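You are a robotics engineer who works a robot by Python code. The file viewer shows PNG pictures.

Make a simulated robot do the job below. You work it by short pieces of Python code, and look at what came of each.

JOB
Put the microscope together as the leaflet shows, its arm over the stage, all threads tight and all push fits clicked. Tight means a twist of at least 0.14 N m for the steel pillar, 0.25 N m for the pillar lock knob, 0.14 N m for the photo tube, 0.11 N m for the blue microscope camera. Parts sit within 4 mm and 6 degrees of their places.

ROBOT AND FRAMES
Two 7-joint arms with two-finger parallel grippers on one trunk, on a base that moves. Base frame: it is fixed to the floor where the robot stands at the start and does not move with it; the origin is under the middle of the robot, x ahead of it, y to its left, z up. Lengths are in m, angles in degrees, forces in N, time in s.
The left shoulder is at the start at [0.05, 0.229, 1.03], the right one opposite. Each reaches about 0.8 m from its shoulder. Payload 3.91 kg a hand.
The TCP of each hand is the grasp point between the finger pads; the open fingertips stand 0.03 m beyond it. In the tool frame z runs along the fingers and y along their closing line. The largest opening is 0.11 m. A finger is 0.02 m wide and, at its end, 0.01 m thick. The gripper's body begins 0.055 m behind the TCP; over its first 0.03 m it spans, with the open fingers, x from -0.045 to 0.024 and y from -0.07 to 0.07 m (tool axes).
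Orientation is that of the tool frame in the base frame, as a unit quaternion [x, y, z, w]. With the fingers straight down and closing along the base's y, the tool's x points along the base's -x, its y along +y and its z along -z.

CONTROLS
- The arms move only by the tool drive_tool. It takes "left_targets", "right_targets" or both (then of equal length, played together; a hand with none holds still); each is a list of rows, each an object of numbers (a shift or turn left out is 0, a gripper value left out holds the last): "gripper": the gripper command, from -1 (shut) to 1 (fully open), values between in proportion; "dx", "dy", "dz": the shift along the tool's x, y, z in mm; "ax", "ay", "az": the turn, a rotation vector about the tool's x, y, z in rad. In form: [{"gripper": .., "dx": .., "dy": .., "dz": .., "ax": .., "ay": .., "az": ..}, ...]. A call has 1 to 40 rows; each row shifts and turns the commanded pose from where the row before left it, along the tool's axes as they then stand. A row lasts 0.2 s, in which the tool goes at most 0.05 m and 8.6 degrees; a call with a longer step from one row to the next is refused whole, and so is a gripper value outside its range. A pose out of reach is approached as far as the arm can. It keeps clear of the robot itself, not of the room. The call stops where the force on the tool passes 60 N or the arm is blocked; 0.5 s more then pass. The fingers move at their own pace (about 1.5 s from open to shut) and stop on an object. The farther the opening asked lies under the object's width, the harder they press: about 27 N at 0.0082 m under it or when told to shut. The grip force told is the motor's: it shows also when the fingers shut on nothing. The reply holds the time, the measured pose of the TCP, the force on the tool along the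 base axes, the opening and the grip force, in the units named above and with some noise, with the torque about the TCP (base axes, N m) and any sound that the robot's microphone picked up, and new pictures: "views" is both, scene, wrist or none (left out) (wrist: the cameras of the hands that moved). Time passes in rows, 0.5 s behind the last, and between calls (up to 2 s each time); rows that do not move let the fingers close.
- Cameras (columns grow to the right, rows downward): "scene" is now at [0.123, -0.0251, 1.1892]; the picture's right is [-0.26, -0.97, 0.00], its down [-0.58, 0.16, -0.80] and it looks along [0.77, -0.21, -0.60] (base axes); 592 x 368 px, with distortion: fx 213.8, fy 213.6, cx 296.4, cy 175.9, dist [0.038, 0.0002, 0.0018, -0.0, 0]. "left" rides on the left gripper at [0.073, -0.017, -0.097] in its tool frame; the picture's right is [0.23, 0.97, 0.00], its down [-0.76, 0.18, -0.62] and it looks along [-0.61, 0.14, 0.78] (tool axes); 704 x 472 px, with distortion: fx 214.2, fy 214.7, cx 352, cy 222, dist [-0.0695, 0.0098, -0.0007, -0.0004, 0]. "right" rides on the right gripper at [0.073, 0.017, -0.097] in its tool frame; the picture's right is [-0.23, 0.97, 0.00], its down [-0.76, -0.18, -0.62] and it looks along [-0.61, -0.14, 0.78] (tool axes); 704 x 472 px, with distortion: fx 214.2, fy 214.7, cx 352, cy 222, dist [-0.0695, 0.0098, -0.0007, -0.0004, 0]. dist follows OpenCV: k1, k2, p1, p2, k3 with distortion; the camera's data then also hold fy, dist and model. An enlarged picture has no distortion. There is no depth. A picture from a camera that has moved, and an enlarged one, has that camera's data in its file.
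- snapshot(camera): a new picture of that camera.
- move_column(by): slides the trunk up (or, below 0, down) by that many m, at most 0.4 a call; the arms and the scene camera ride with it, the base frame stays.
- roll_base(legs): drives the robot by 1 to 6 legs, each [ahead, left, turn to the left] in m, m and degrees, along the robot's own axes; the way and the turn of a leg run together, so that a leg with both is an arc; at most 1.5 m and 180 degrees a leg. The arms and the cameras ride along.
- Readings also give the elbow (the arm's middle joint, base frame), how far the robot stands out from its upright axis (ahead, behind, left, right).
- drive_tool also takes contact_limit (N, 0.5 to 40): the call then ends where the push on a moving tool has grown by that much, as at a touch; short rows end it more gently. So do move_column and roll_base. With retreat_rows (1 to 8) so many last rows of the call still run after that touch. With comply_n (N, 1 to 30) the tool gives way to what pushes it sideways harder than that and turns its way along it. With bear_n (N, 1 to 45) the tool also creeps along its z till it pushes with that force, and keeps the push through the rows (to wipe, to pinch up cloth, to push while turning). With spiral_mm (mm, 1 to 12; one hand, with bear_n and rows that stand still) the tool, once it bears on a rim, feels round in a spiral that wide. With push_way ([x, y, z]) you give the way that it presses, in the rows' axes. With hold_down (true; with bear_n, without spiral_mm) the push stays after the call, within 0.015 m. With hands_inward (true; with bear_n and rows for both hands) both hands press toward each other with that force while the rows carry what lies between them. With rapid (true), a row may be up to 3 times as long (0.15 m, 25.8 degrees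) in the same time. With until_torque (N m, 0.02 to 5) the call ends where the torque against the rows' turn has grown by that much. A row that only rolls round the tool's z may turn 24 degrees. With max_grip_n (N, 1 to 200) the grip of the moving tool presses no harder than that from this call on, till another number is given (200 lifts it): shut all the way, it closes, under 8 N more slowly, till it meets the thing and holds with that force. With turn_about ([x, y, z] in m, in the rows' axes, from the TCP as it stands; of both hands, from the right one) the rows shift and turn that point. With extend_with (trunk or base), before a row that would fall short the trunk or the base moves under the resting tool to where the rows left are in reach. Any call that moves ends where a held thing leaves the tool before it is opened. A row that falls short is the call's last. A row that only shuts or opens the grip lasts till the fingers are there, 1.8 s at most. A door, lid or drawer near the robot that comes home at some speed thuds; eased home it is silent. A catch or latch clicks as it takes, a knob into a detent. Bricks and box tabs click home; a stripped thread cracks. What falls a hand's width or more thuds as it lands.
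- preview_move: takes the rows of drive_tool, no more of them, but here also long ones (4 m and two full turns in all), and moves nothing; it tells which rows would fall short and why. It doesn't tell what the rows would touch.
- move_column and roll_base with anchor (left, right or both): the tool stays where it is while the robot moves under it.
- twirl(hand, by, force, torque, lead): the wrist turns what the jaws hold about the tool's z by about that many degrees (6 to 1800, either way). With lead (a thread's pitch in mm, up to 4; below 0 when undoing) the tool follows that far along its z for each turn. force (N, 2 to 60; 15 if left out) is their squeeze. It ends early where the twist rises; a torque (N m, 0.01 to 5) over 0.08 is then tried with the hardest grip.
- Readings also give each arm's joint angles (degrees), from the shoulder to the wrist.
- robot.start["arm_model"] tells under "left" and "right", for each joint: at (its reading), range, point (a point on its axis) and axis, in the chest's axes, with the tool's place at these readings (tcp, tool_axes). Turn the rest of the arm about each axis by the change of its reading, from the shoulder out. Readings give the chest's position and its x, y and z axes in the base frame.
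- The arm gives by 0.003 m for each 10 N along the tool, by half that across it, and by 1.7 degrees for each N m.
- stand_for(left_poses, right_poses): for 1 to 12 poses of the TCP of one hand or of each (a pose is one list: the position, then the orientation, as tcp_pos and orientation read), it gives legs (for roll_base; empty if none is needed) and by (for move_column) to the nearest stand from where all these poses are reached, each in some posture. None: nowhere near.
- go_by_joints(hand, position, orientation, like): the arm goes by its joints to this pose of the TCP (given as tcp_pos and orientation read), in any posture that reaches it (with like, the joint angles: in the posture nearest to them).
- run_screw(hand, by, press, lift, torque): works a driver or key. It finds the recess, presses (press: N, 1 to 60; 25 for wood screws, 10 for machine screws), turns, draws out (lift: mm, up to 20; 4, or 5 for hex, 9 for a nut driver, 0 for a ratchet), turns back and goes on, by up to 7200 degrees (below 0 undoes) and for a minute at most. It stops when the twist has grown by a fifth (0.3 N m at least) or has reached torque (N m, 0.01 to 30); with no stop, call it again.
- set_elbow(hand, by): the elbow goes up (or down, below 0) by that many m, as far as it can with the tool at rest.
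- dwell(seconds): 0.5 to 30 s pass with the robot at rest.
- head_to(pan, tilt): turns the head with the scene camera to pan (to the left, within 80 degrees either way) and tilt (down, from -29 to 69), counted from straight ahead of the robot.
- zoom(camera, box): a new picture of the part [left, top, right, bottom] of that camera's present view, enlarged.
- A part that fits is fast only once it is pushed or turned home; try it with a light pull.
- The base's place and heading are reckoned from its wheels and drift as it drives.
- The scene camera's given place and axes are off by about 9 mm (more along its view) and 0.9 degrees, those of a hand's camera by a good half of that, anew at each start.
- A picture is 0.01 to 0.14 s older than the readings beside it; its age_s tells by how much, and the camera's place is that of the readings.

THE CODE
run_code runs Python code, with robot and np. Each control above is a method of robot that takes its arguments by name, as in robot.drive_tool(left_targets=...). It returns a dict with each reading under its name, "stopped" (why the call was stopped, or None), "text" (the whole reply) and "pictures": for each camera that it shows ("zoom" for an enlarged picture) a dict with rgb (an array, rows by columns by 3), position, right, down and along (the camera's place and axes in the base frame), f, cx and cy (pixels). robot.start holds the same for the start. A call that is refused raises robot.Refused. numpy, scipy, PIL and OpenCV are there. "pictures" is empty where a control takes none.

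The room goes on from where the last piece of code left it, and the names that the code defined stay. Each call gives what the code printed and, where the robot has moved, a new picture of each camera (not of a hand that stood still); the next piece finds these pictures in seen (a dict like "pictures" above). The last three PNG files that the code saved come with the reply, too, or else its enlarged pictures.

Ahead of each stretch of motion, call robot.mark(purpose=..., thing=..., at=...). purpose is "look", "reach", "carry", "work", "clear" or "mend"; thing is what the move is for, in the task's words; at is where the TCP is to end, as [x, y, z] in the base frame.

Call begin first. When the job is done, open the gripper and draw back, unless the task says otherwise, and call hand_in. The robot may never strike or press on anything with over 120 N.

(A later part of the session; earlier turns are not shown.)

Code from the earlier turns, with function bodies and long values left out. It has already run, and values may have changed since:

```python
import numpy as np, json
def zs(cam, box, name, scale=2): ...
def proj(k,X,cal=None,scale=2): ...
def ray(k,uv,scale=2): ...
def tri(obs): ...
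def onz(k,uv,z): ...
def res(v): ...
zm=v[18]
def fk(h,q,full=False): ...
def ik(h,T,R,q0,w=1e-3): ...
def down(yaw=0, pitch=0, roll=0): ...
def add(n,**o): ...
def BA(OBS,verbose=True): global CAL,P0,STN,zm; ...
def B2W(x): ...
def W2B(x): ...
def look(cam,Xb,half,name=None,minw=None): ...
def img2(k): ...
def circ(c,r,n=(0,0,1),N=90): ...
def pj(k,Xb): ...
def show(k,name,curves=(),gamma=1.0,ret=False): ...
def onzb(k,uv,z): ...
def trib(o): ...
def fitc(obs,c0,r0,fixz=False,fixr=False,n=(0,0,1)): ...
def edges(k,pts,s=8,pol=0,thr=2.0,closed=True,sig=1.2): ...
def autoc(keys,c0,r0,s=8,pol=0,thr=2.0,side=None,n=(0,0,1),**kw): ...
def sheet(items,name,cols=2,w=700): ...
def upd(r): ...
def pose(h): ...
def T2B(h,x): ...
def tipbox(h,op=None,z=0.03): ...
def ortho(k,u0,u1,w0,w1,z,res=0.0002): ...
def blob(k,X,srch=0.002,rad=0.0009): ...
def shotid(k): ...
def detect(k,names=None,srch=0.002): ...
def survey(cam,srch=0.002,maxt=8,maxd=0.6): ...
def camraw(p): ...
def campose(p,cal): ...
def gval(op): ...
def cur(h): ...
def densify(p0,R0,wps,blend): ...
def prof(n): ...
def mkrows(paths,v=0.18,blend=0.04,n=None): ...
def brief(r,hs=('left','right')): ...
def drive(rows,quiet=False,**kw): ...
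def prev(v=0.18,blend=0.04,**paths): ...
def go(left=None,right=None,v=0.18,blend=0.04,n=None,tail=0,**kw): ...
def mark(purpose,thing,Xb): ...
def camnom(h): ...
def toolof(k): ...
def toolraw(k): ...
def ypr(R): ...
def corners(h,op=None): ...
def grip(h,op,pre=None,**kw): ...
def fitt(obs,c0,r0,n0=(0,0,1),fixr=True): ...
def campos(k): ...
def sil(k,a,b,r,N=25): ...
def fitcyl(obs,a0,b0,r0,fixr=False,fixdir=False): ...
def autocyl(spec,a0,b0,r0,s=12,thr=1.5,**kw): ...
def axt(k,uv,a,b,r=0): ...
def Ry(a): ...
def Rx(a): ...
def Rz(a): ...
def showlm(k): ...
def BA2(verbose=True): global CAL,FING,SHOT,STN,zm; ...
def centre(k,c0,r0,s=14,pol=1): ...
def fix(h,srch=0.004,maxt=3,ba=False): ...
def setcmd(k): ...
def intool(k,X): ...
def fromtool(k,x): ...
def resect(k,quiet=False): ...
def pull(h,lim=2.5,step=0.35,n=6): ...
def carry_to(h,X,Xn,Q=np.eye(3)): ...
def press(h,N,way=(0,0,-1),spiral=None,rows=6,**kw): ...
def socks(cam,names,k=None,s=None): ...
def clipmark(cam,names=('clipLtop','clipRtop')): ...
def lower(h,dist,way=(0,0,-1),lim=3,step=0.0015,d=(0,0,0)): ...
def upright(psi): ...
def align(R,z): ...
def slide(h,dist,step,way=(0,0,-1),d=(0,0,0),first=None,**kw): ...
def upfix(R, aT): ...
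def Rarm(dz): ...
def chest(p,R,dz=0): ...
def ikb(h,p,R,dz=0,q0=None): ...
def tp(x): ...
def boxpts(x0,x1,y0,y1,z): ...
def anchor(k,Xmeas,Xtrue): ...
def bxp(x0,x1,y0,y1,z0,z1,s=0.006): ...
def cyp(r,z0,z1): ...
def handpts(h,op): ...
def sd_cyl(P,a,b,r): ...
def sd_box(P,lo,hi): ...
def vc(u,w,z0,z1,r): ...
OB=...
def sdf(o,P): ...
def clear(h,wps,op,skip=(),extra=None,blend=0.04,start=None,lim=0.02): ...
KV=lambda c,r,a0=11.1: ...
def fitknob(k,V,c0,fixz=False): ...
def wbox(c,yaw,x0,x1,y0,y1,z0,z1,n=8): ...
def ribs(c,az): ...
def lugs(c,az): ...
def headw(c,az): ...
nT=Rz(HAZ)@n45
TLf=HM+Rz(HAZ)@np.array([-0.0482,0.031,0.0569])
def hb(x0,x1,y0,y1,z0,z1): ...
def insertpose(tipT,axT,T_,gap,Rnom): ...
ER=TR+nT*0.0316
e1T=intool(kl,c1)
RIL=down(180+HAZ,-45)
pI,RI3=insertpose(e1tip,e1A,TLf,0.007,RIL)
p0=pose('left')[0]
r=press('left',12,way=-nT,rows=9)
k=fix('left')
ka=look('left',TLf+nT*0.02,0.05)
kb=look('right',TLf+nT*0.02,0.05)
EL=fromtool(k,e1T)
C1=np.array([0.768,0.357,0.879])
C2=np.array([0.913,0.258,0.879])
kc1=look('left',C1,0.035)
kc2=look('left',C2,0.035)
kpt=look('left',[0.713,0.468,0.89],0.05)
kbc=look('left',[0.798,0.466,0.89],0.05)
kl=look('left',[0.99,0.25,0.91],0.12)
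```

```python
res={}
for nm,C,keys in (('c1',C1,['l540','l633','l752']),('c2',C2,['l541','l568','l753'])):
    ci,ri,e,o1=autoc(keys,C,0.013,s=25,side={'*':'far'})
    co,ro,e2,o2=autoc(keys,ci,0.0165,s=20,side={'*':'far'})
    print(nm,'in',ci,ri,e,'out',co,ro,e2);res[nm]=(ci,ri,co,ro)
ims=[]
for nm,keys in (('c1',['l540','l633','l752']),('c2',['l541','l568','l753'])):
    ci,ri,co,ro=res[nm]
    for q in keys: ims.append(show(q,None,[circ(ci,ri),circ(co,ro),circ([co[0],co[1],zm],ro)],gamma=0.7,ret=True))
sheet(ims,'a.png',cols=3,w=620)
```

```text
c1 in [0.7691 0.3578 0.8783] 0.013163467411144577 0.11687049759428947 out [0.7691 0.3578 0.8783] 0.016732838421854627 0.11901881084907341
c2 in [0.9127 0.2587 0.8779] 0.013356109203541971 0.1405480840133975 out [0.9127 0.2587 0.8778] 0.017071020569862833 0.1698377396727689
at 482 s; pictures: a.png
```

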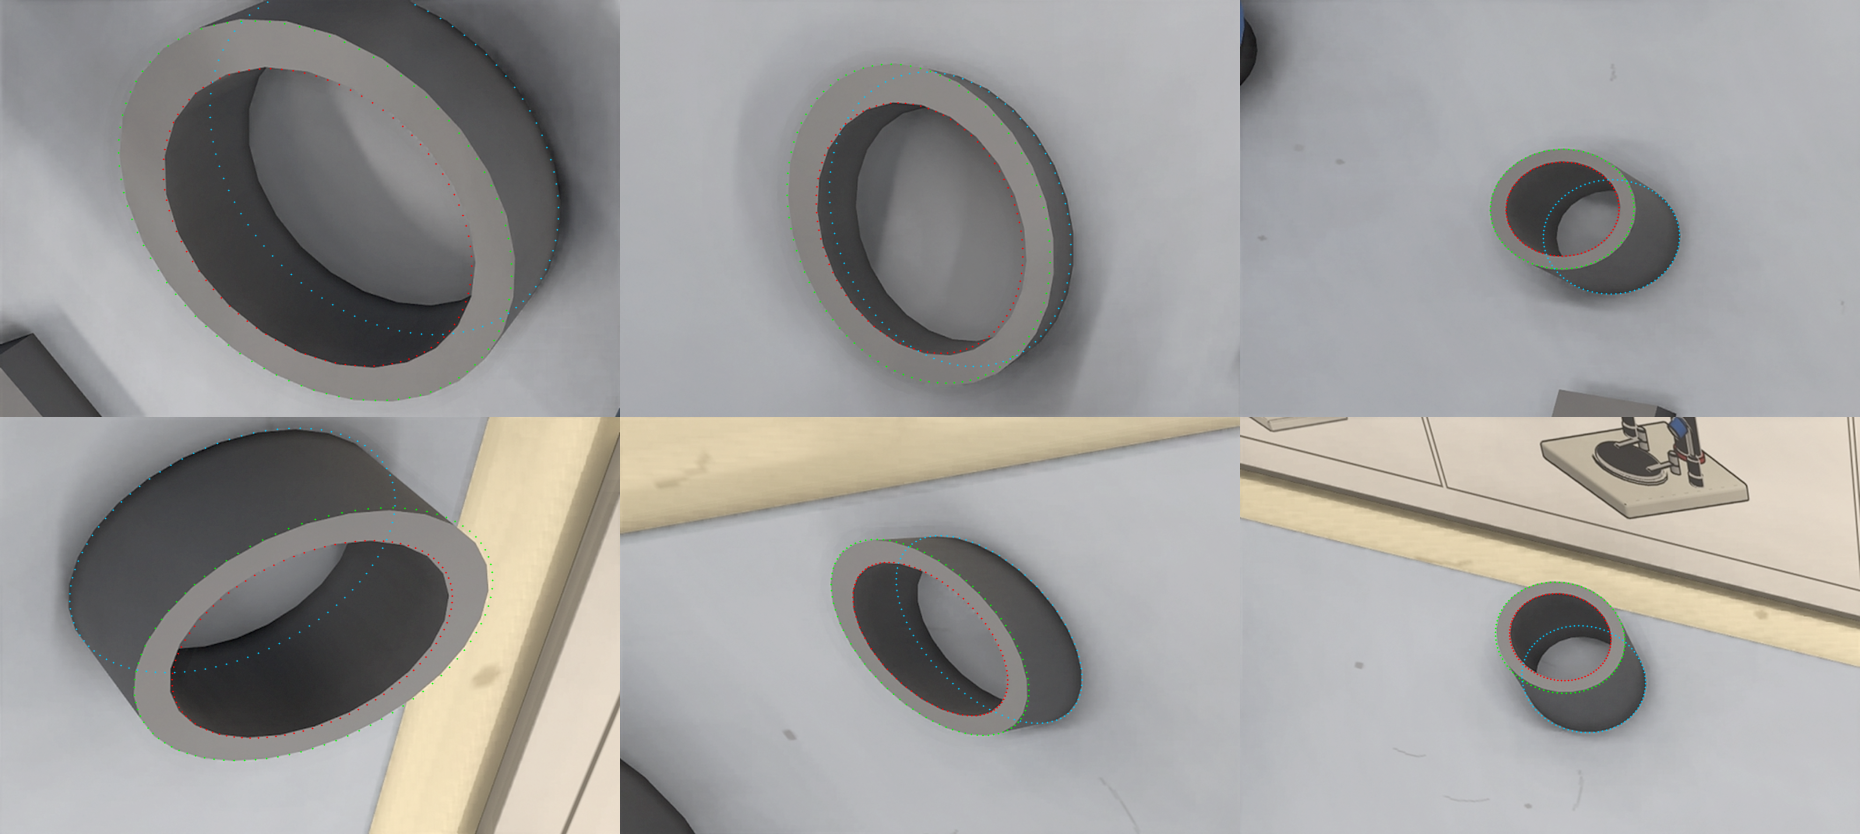

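```python
C1=np.array([0.7691,0.3578,0.878]);C2=np.array([0.9127,0.2587,0.878])
OB['eL']=('c',tuple(TLf),tuple(EL),0.0155)
print(OB['eR'],OB['cup1'],OB['pt'],OB['bcam'],OB['holder'])
p,R=cur('left');print(p,ypr(R))
Rg=down(180)
for C in(C1,C2):
    for yw in(180,160,200):
        print(yw,ikb('left',C+[0,0,0.014],down(yw)))
pg=np.array([C1[0],C1[1],zm+0.030])
Lw=[(p+nT*0.045,R),(np.array([0.635,0.13,1.16]),down(180,-38),0.052),(np.array([0.75,0.34,1.01]),down(180,-5)),(pg+[0,0,0.06],Rg),(pg+[0,0,0.022],Rg)]
clear('left',Lw,0.048);prev(left=Lw)
```

```text
('c', array([ 0.6845, -0.0207,  1.1044]), array([ 0.6622, -0.0202,  1.1267]), 0.0155) ('c', (0.768, 0.357, 0.862), (0.768, 0.357, 0.879), 0.016) ('c', (0.713, 0.468, 0.862), (0.713, 0.468, 0.91), 0.015) ('c', (0.798, 0.466, 0.862), (0.798, 0.466, 0.91), 0.022) ('c', (0.889, 0.3857, np.float64(0.8621483931318413)), (0.889, 0.3857, 0.885), 0.028)
[0.6638 0.0404 1.1258] [178.53 -45.12  -0.2 ]
180 (array([  86,   57, -104,   96,  -94,   73,   39]), np.float64(0.0), np.float64(0.0))
160 (array([  86,   57, -105,   96,  -94,   73,   19]), np.float64(0.0), np.float64(0.0))
200 (array([  86,   57, -104,   96,  -94,   73,   59]), np.float64(0.0), np.float64(0.0))
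180 (array([ 79,  23, -91,  50, -95,  80,  27]), np.float64(0.0), np.float64(0.0))
160 (array([ 79,  23, -91,  50, -94,  80,   7]), np.float64(0.0), np.float64(0.0))
200 (array([ 79,  23, -90,  50, -95,  80,  47]), np.float64(0.0), np.float64(0.0))
 clear: finger-eR 5.2@0.00, finger-eL 7.3@0.00, finger-tL 8.2@0.00, finger-cup1 10.2@1.00, finger-tR 12.0@0.00, finger-plateM 13.4@0.00
17 every row is in reach
at 482 s; pictures: scene
```

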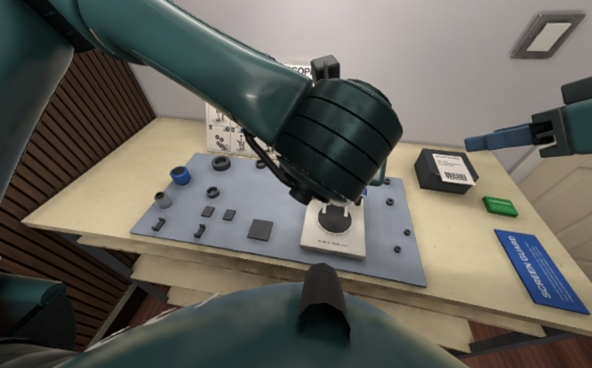

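```python
mark('clear','eyepiece',p+nT*0.05)
r=grip('left',0.046)
k=fix('left')
p,R=cur('left')
Lw=[(p+nT*0.05,R),(np.array([0.632,0.13,1.163]),down(180,-38),0.052),(np.array([0.75,0.34,1.01]),down(180,-5)),(pg+[0,0,0.06],Rg),(pg+[0,0,0.024],Rg)]
clear('left',Lw,0.046)
mark('reach','eye cup',pg)
r=go(left=Lw)
k=fix('left')
ka=look('left',C1,0.04)
ci,ri,e,o1=autoc([ka],C1,0.0132,s=25,side={'*':'far'},fixz=True)
print(ci,ri,e,intool(ka,ci))
kb=look('right',ER,0.05);kc=look('scene',(ER+EL)/2,0.07)
sheet([show(ka,None,[circ(C1,0.0132),circ(C1,0.0168)],gamma=0.7,ret=True),show(kb,None,gamma=0.7,ret=True),show(kc,None,[circ(ER,0.013,nT),circ(EL,0.013,nT)],gamma=0.7,ret=True)],'a.png',w=800)
```

```text
t=483.2 stopped=None
 left p=[0.6655 0.0392 1.1243] ypr=[178.71 -44.88  -0.13] F=[-0.5 -0.   0. ] T=[-0.    0.01  0.  ] op=0.0459 g=0.1 q=[115, 12, -92, 130, -110, 97, 115]
 left_mean force: [-0.89, 0.06, 0.01] | right_mean force: [0.0, 0.51, 0.31] | left joints allow a turn about the tool's z of: [290.0, -60.0]
left ['l757', 'l758', 'l759'] ['m24', 'n1', 'n2', 'n0', 'm41']
 resect 5 res [0.2 0.  0.3 0.3 0.4]
 tool [0.6656 0.0404 1.1255] -raw [ 0.5 -0.7  0.1] -tcp [0.  1.1 1.2] ypr [178.68 -44.93  -0.12]
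 clear: finger-eR 6.2@0.00, finger-eL 6.2@0.00, finger-tL 6.8@0.00, finger-cup1 11.1@1.00, finger-plateM 12.0@0.00, finger-tR 12.7@0.00
t=487.2 stopped=None
 left p=[0.7705 0.3586 0.9115] ypr=[179.87  -0.01   0.11] F=[-0.1  0.4  1.1] T=[-0.    0.01 -0.02] op=0.0522 g=0.0 q=[87, 58, -102, 97, -93, 75, 39]
 left joints allow a turn about the tool's z of: [210.0, -130.0]
  err left [ 1.4  0.8 -4.6] [-0.11 -0.01 -0.13] rows 18
left ['l760', 'l761', 'l762'] ['m17', 'm18', 'm22', 'm23', 'n0', 'm3']
 resect 6 res [0.1 0.6 0.3 0.7 0.7 1. ]
 tool [0.77   0.359  0.9119] -raw [-1.3 -0.7 -0. ] -tcp [-0.4  0.4  0.4] ypr [179.91  -0.13   0.28]
[0.7688 0.3578 0.878 ] 0.013294928609131085 0.029002868067275867 [-0.0013  0.001   0.0339]
at 487 s; pictures: scene, left, a.png
```

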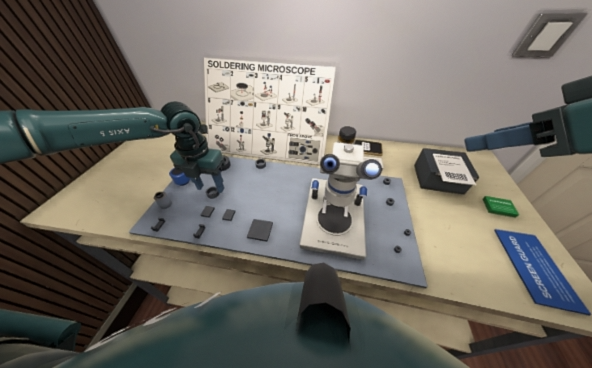

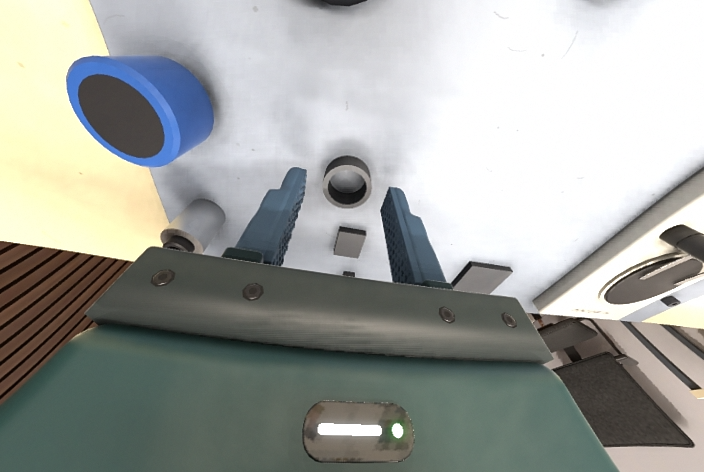

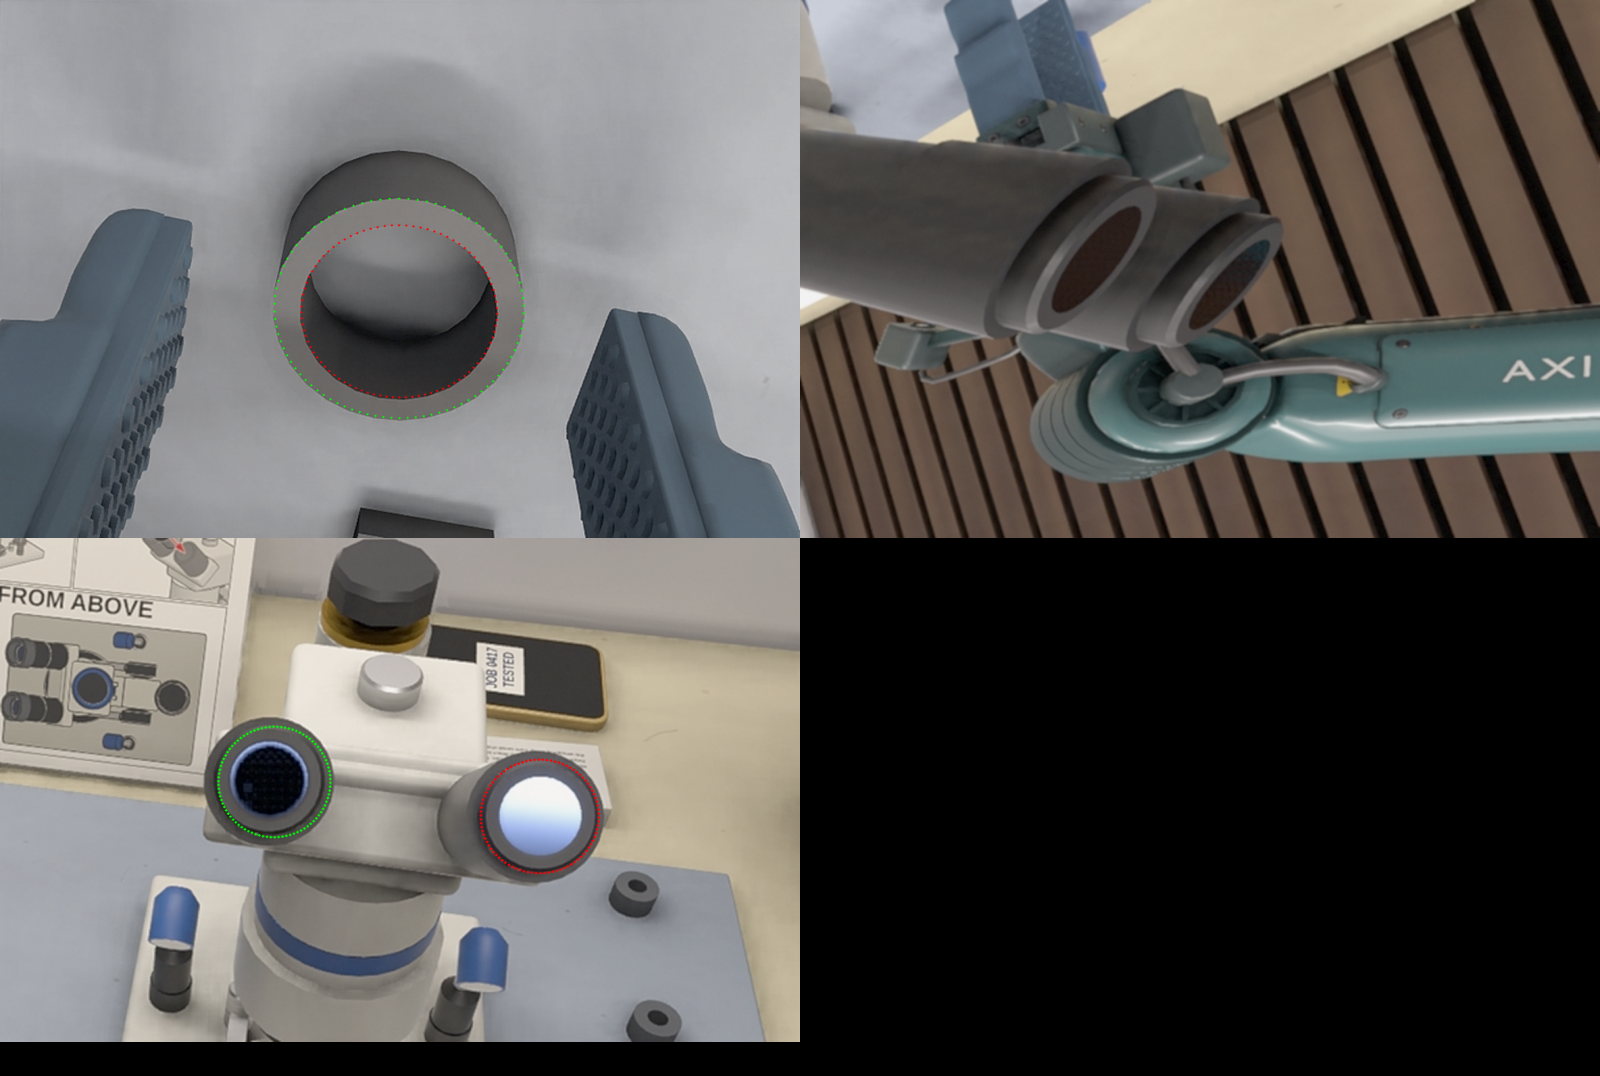

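```python
pg=np.array([0.7688,0.3578,zm+0.0305])
keepk=ka
r=go(left=[(pg,Rg,0.044)],n=4)
r=grip('left',0.0)
k=fix('left')
ka=look('left',C1,0.04)
ci,ri,e,o1=autoc([ka],C1,0.0132,s=20,side={'*':'far'},fixz=True)
co,ro,e2,o1=autoc([ka],C1,0.0168,s=20,side={'*':'far'},fixz=True)
print(ci,ri,e,co,ro,e2,intool(ka,ci),intool(ka,co))
show(ka,'a.png',[circ(ci,ri),circ(co,ro),circ([co[0],co[1],zm],ro)],gamma=0.7)
```

```text
t=488.5 stopped=None
 left p=[0.769  0.3582 0.8933] ypr=[179.87  -0.07  -0.36] F=[ 0.5 -0.4 -0.3] T=[ 0.01 -0.03 -0.03] op=0.0436 g=0.0 q=[85, 57, -103, 96, -95, 74, 39]
 left joints allow a turn about the tool's z of: [210.0, -130.0]
  err left [0.2 0.4 0.7] [ 0.36 -0.07 -0.13] rows 4
t=489.0 stopped=None
 left p=[0.7685 0.3582 0.8932] ypr=[179.87  -0.18  -0.37] F=[0.4 0.2 0.5] T=[-0.    0.04  0.02] op=0.0329 g=26.7 q=[85, 58, -103, 96, -95, 74, 39]
 left_mean force: [0.09, -0.04, -0.2] | right_mean force: [-0.08, -0.6, 0.24] | left joints allow a turn about the tool's z of: [210.0, -130.0]
left ['l766', 'l767', 'l768'] ['m17', 'm18', 'm22', 'm24', 'n5']
 resect 5 res [0.4 0.3 0.3 0.4 0.6]
 tool [0.7692 0.3576 0.8932] -raw [-0.5  0.   0.1] -tcp [ 0.7 -0.5  0. ] ypr [179.87  -0.12  -0.28]
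[0.7688 0.3579 0.878 ] 0.01330162480063035 0.03100803748809263 [0.7687 0.3579 0.878 ] 0.016911112975099073 0.07876014656116039 [-0.0005 -0.0001  0.0152] [-0.0005 -0.0002  0.0152]
at 489 s; pictures: scene, left, a.png
```

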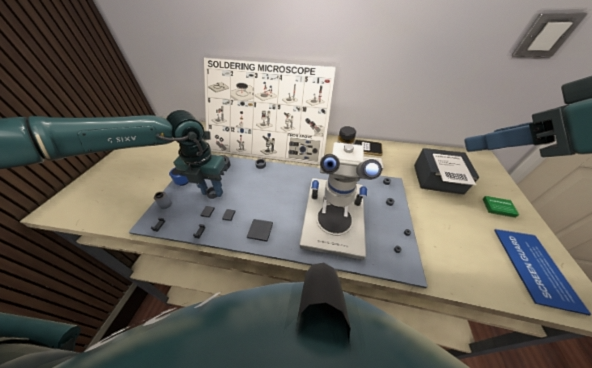

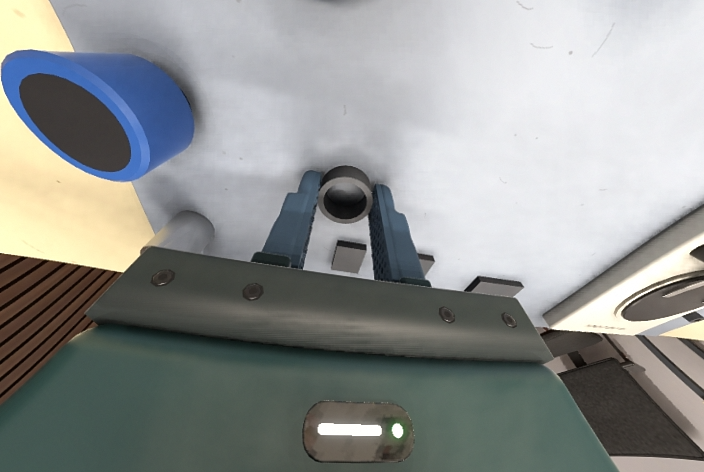

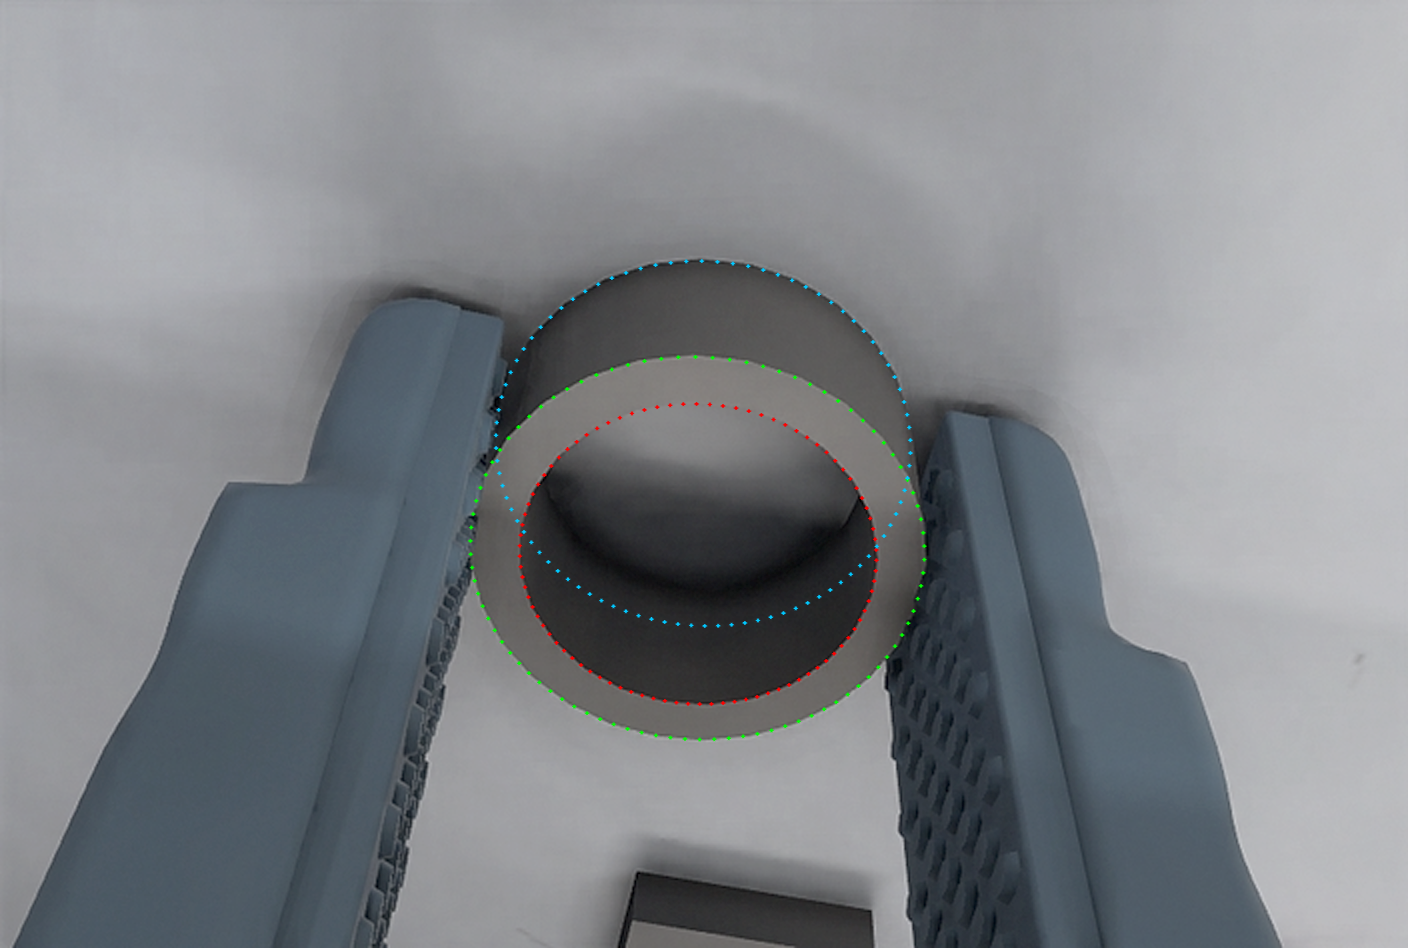

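```python
cT=intool(ka,(ci+co)/2);cA=toolof(ka)[1].T@np.array([0,0,1.]);ctip=cT-cA*0.016
kbc2=look('left',[0.798,0.466,0.89],0.05);kpt2=look('left',[0.713,0.468,0.89],0.05);print(kbc2,kpt2)
sheet([show(q,None,gamma=0.7,ret=True) for q in(kbc2,kpt2)],'a.png',w=800)
pI,RI4=insertpose(ctip,cA,ER,0.006,RIL)
p,R=cur('left')
OB.pop('cup1',None)
Lw=[(p+[0,0,0.07],R),(np.array([0.655,0.17,1.13]),down(180,-35)),(pI+nT*0.025+[0,0.03,0],RI4),(pI+nT*0.012,RI4),(pI,RI4)]
ex=cyp(0.017,cT[2],ctip[2])
clear('left',Lw,0.033,extra=ex);prev(left=Lw);print(pI,ikb('left',pI,RI4),cT,ctip)
pr,Rr=pose('right');print(pr,ypr(Rr))
MR=np.vstack([pr+q@Rr.T for q in handpts('right',0.048).values()]);ML=np.vstack([pI+q@RI4.T for q in handpts('left',0.033).values()])
from scipy.spatial import cKDTree
print(cKDTree(MR).query(ML)[0].min())
```

```text
l770 l771
 clear: held-mat -0.2@0.00, finger-mat 2.9@0.00, held-eR 6.0@1.00, finger-eR 9.2@1.00, finger-eL 9.3@0.78, held-eL 9.6@0.79
19 every row is in reach
[ 0.6362 -0.02    1.1534] (array([ 116,   -1,  -85,  120, -105,  103,  117]), np.float64(0.0), np.float64(0.0)) [-0.0005 -0.0001  0.0152] [-0.0005 -0.0001  0.0312]
[ 0.7108 -0.1878  1.1682] [31.48 44.94  0.02]
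0.07225223718340548
at 489 s; pictures: scene, a.png
```

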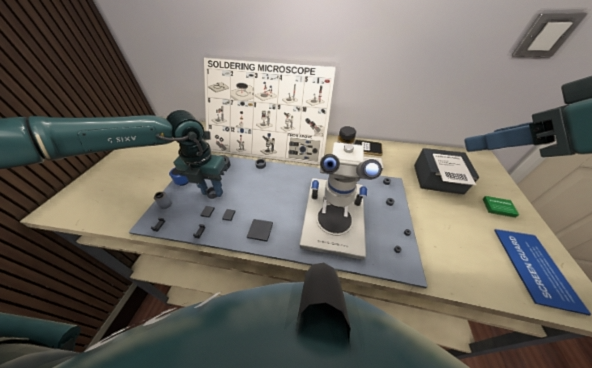

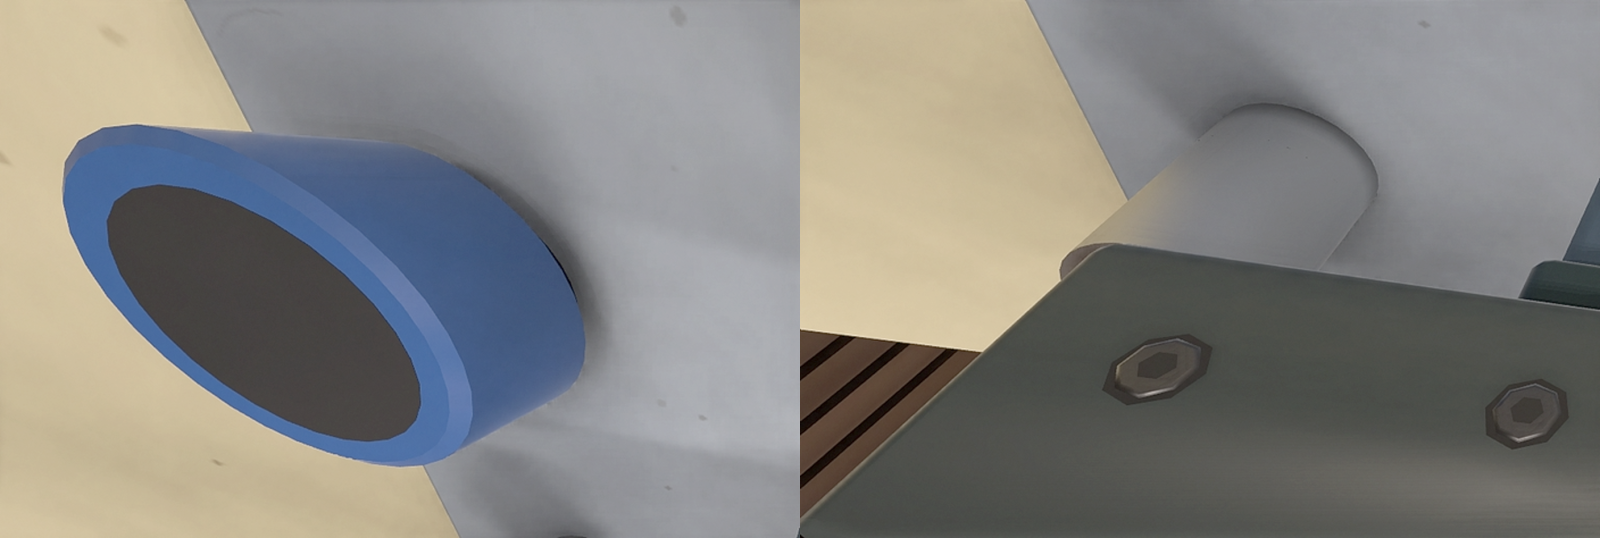

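```python
Lw=[(p+[0,0,0.07],R),(np.array([0.635,0.17,1.14]),down(180,-38)),(pI+nT*0.025+[0,0.04,0],RI4),(pI+nT*0.014,RI4),(pI,RI4)]
clear('left',Lw,0.033,extra=ex)
mark('carry','eye cup',pI-nT*0.012)
r=go(left=Lw)
k=fix('left')
tip=fromtool(k,ctip);ax=toolof(k)[1]@cA
d=tip-ER;print('along',d@nT*1000,'lat',(d-nT*(d@nT))*1000,'ax err',np.degrees(np.cross(ax,nT)))
ka=look('left',ER,0.04);kb=look('right',ER,0.04)
ims=[show(q,None,[circ(ER,0.012,nT),circ(tip,0.0169,ax),circ(fromtool(k,cT),0.0169,ax),circ(ER-nT*0.006,0.0155,nT)],gamma=0.7,ret=True) for q in(ka,kb)]
sheet(ims,'a.png',w=950)
```

```text
clear: held-mat -0.2@0.00, finger-mat 2.9@0.00, held-eR 6.0@1.00, finger-eR 9.2@1.00, held-eL 19.4@0.81, finger-eL 20.0@0.78
t=493.2 stopped=None
 left p=[ 0.6395 -0.0189  1.1533] ypr=[178.86 -45.07  -0.35] F=[ 0.8 -0.1 -0.7] T=[-0.   -0.02 -0.01] op=0.0325 g=26.7 q=[123, 0, -90, 120, -100, 95, 119]
 left joints allow a turn about the tool's z of: [290.0, -60.0]
  err left [ 3.3  1.1 -0.1] [0.05 0.05 0.01] rows 19
left ['l772', 'l773', 'l774'] ['m24', 'm30', 'm31', 'n2', 'm1', 'm15', 'm32', 'm40']
 resect 8 res [0.4 0.2 0.2 0.1 0.1 0.4 0.4 0.1]
 tool [ 0.6389 -0.0185  1.1539] -raw [ 0.3 -0.2  0.3] -tcp [-0.6  0.3  0.6] ypr [178.82 -45.12  -0.43]
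along 4.4716427061827275 lat [1.6038 1.4818 1.5751] ax err [-0.066  -0.0006 -0.066 ]
at 493 s; pictures: scene, left, a.png
```

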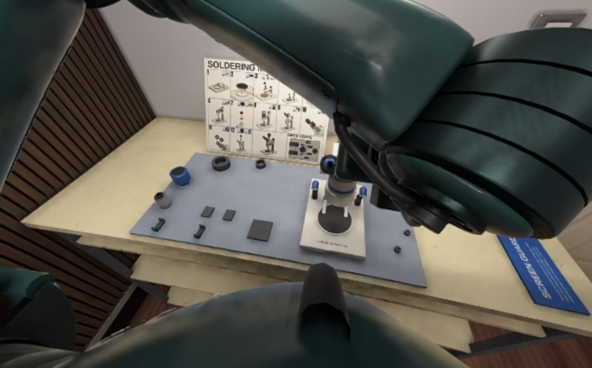

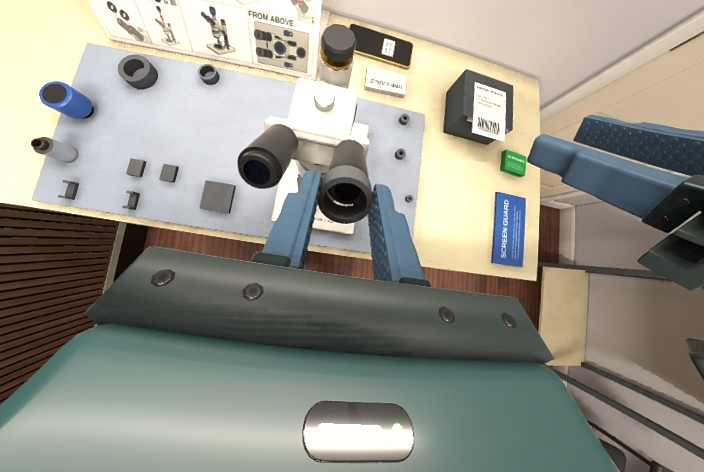

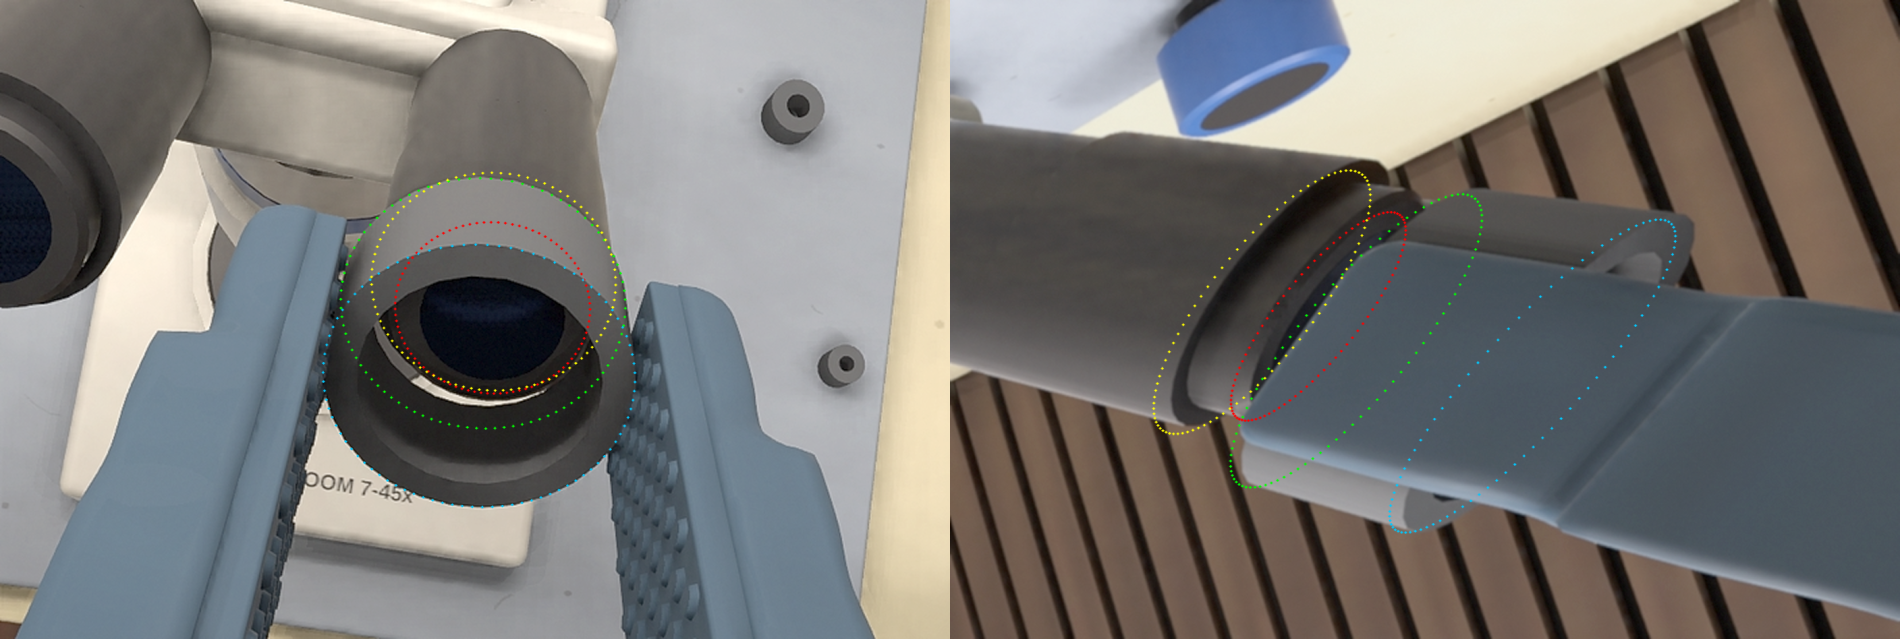

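```python
ka=look('left',ER,0.025)
show(ka,'a.png',[circ(ER,0.009,nT),circ(ER-nT*0.001,0.013,nT),circ(tip,0.0133,ax),circ(ER-nT*0.006,0.0155,nT)],gamma=0.6)
```

```text
at 493 s; pictures: a.png
```

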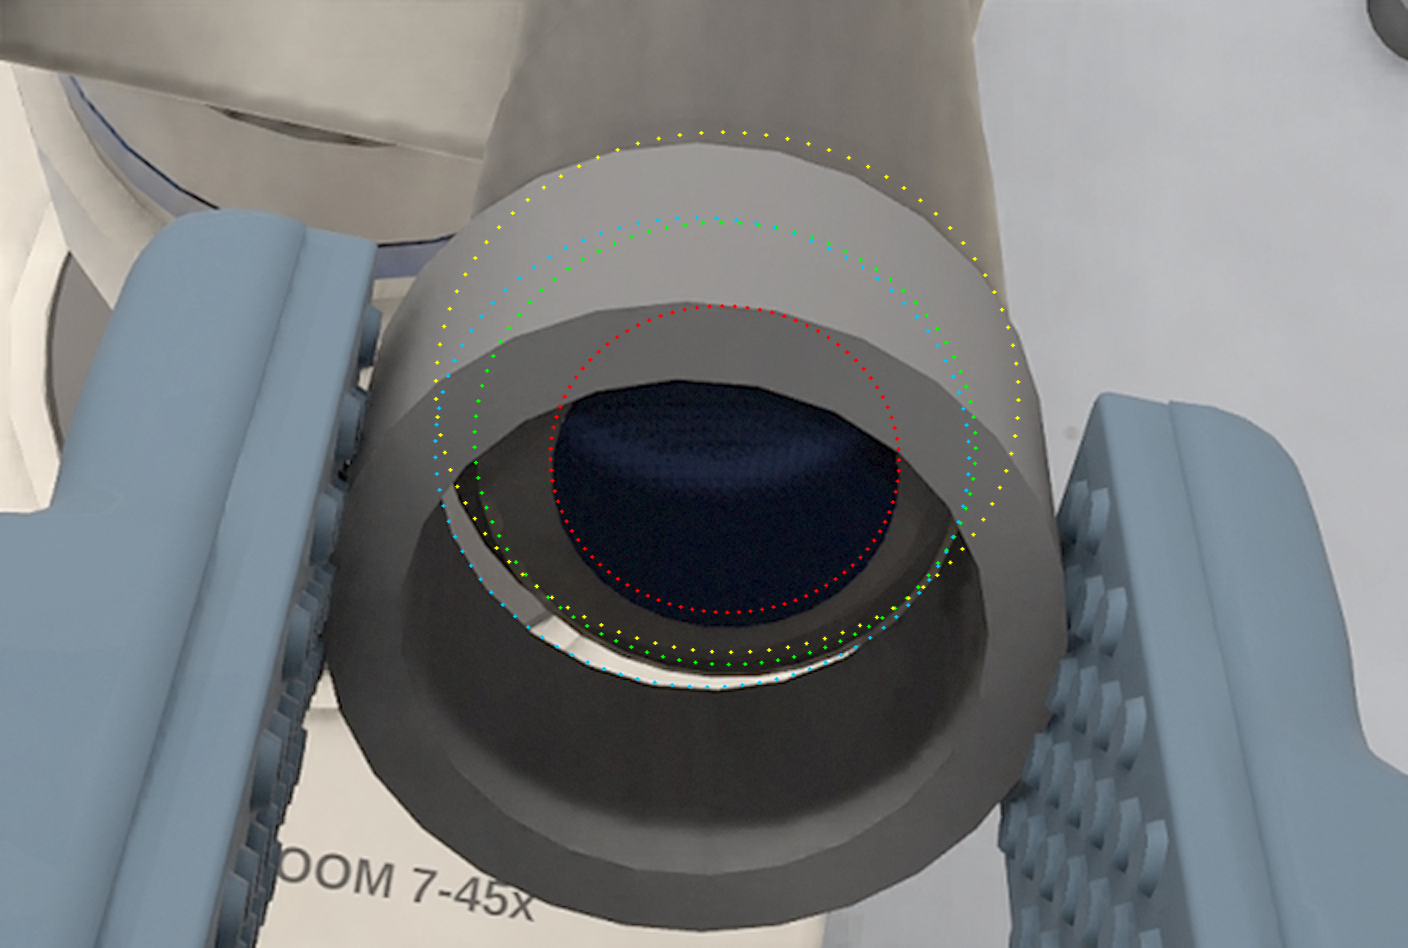

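```python
xT=np.array([0.707,0,0.707])
ER2=ER-xT*0.0005
pI,RI4=insertpose(ctip,cA,ER2,0.0025,RIL)
r=go(left=[(pI,RI4)],n=2)
k=fix('left')
tip=fromtool(k,ctip);ax=toolof(k)[1]@cA
d=tip-ER2;print('along',d@nT*1000,'lat',(d-nT*(d@nT))*1000,'ax err',np.degrees(np.cross(ax,nT)))
ka=look('left',ER,0.025);kb=look('right',ER,0.03)
ims=[show(ka,None,[circ(ER2,0.009,nT),circ(ER2-nT*0.001,0.013,nT),circ(tip,0.0133,ax)],gamma=0.6,ret=True),show(kb,None,gamma=0.6,ret=True)]
sheet(ims,'a.png',w=950)
```

```text
t=494.0 stopped=None
 left p=[ 0.6363 -0.0215  1.1496] ypr=[179.35 -45.13   0.22] F=[-0.  -0.6 -1.3] T=[ 0.01 -0.03  0.  ] op=0.0325 g=27.0 q=[123, -1, -90, 120, -101, 95, 120]
 left joints allow a turn about the tool's z of: [290.0, -60.0]
  err left [-2.  -1.5 -0.9] [-0.35  0.    0.09] rows 2
left ['l778', 'l779', 'l780'] ['m24', 'm30', 'm31', 'n2', 'm1', 'm15', 'm32', 'm40']
 resect 8 res [0.9 0.4 0.4 0.4 0.3 0.2 0.6 0.7]
 tool [ 0.6382 -0.0209  1.1507] -raw [1.1 0.8 0.8] -tcp [1.8 0.5 1.1] ypr [179.31 -45.17   0.17]
along 2.730514915399588 lat [ 0.0423 -1.0059  0.0616] ax err [0.1107 0.0398 0.1099]
at 494 s; pictures: scene, left, a.png
```

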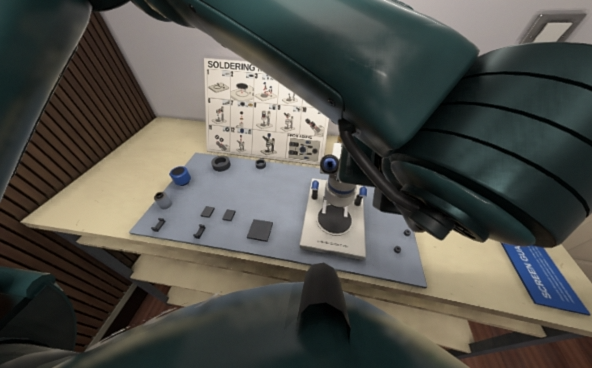

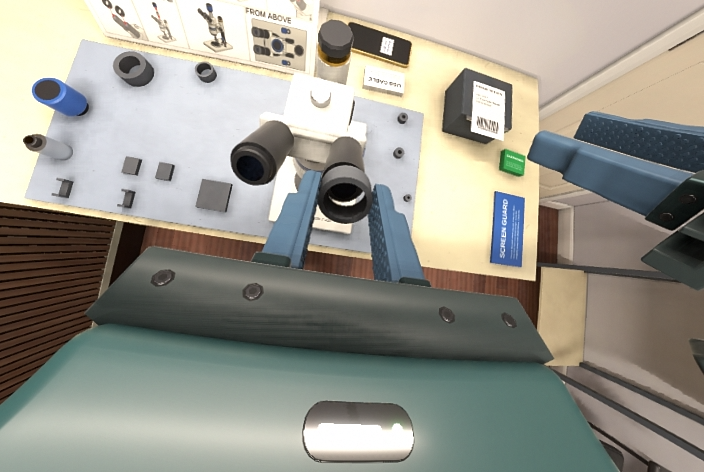

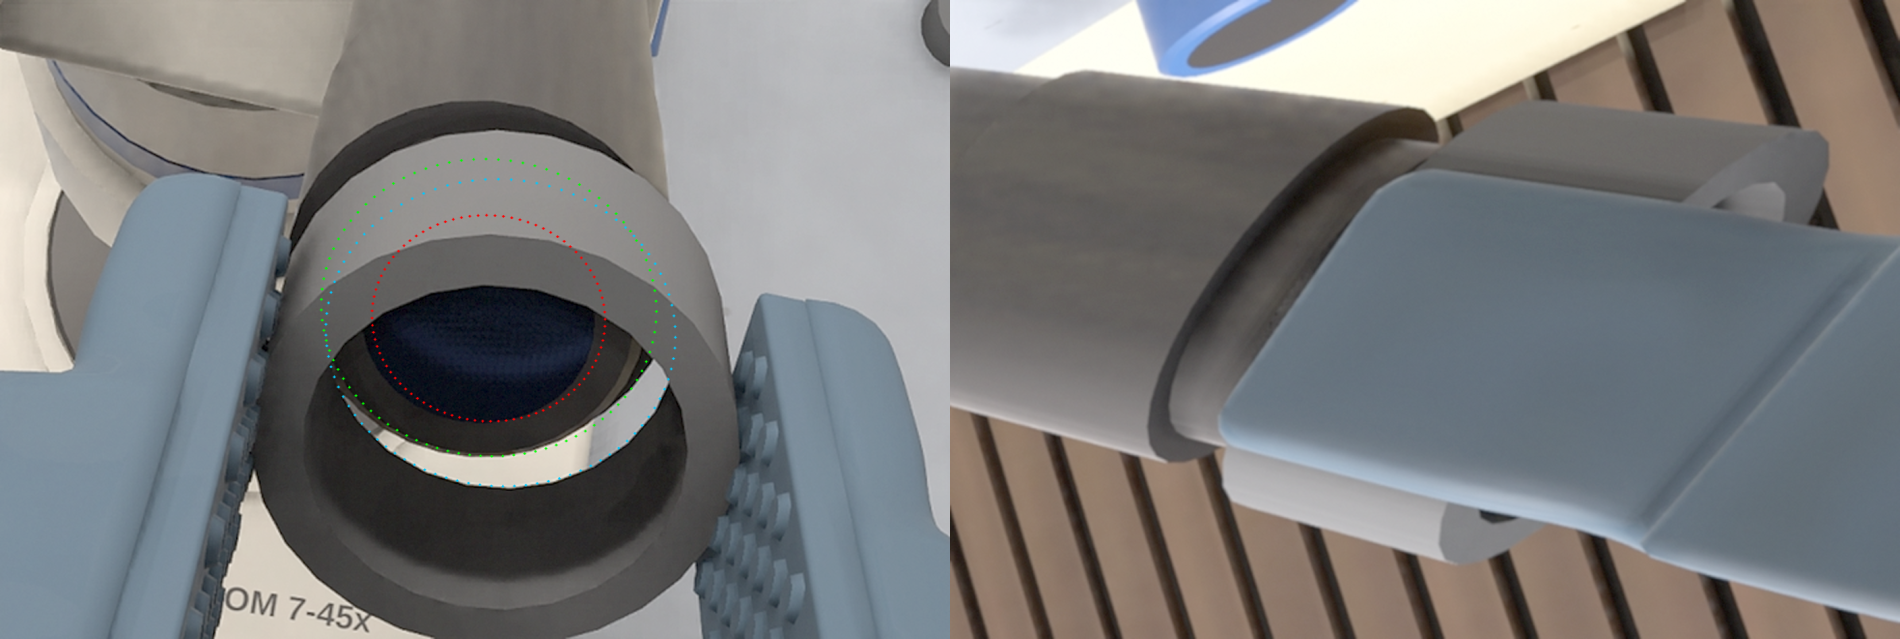

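```python
mark('work','eye cup',pI-nT*0.0085)
r=slide('left',0.010,0.0012,way=-nT,d=(0,0.0014,0),comply_n=1,contact_limit=4)
k=fix('left')
tip=fromtool(k,ctip);ax=toolof(k)[1]@cA
d=tip-ER2;print('along',d@nT*1000,'lat',(d-nT*(d@nT))*1000,'ax err',np.degrees(np.cross(ax,nT)))
ka=look('left',ER,0.025);kb=look('right',ER,0.03)
ims=[show(ka,None,[circ(ER2,0.009,nT),circ(fromtool(k,cT),0.0133,ax),circ(tip,0.0133,ax)],gamma=0.6,ret=True),show(kb,None,gamma=0.6,ret=True)]
sheet(ims,'a.png',w=950)
```

```text
t=496.0 stopped=None
 left p=[ 0.6436 -0.0192  1.1447] ypr=[179.41 -45.14   0.37] F=[-1.6 -0.3  2.3] T=[ 0.02 -0.05 -0.01] op=0.0325 g=27.4 q=[122, 0, -91, 120, -102, 94, 119]
 left joints allow a turn about the tool's z of: [290.0, -60.0] | heard: snap
  moved mm [ 7.3  2.2 -4.9]
left ['l783', 'l784', 'l785'] ['m24', 'm30', 'm31', 'n2', 'm1', 'm15', 'm32', 'm40']
 resect 8 res [0.1 0.2 0.2 0.4 0.3 0.2 0.3 0.5]
 tool [ 0.6442 -0.0202  1.1449] -raw [ 0.1 -0.6 -0. ] -tcp [ 0.6 -1.   0.2] ypr [179.42 -45.24   0.27]
along -5.710829750093115 lat [ 0.1875 -0.1746  0.1908] ax err [0.1283 0.1126 0.1261]
at 496 s; pictures: scene, left, a.png
```

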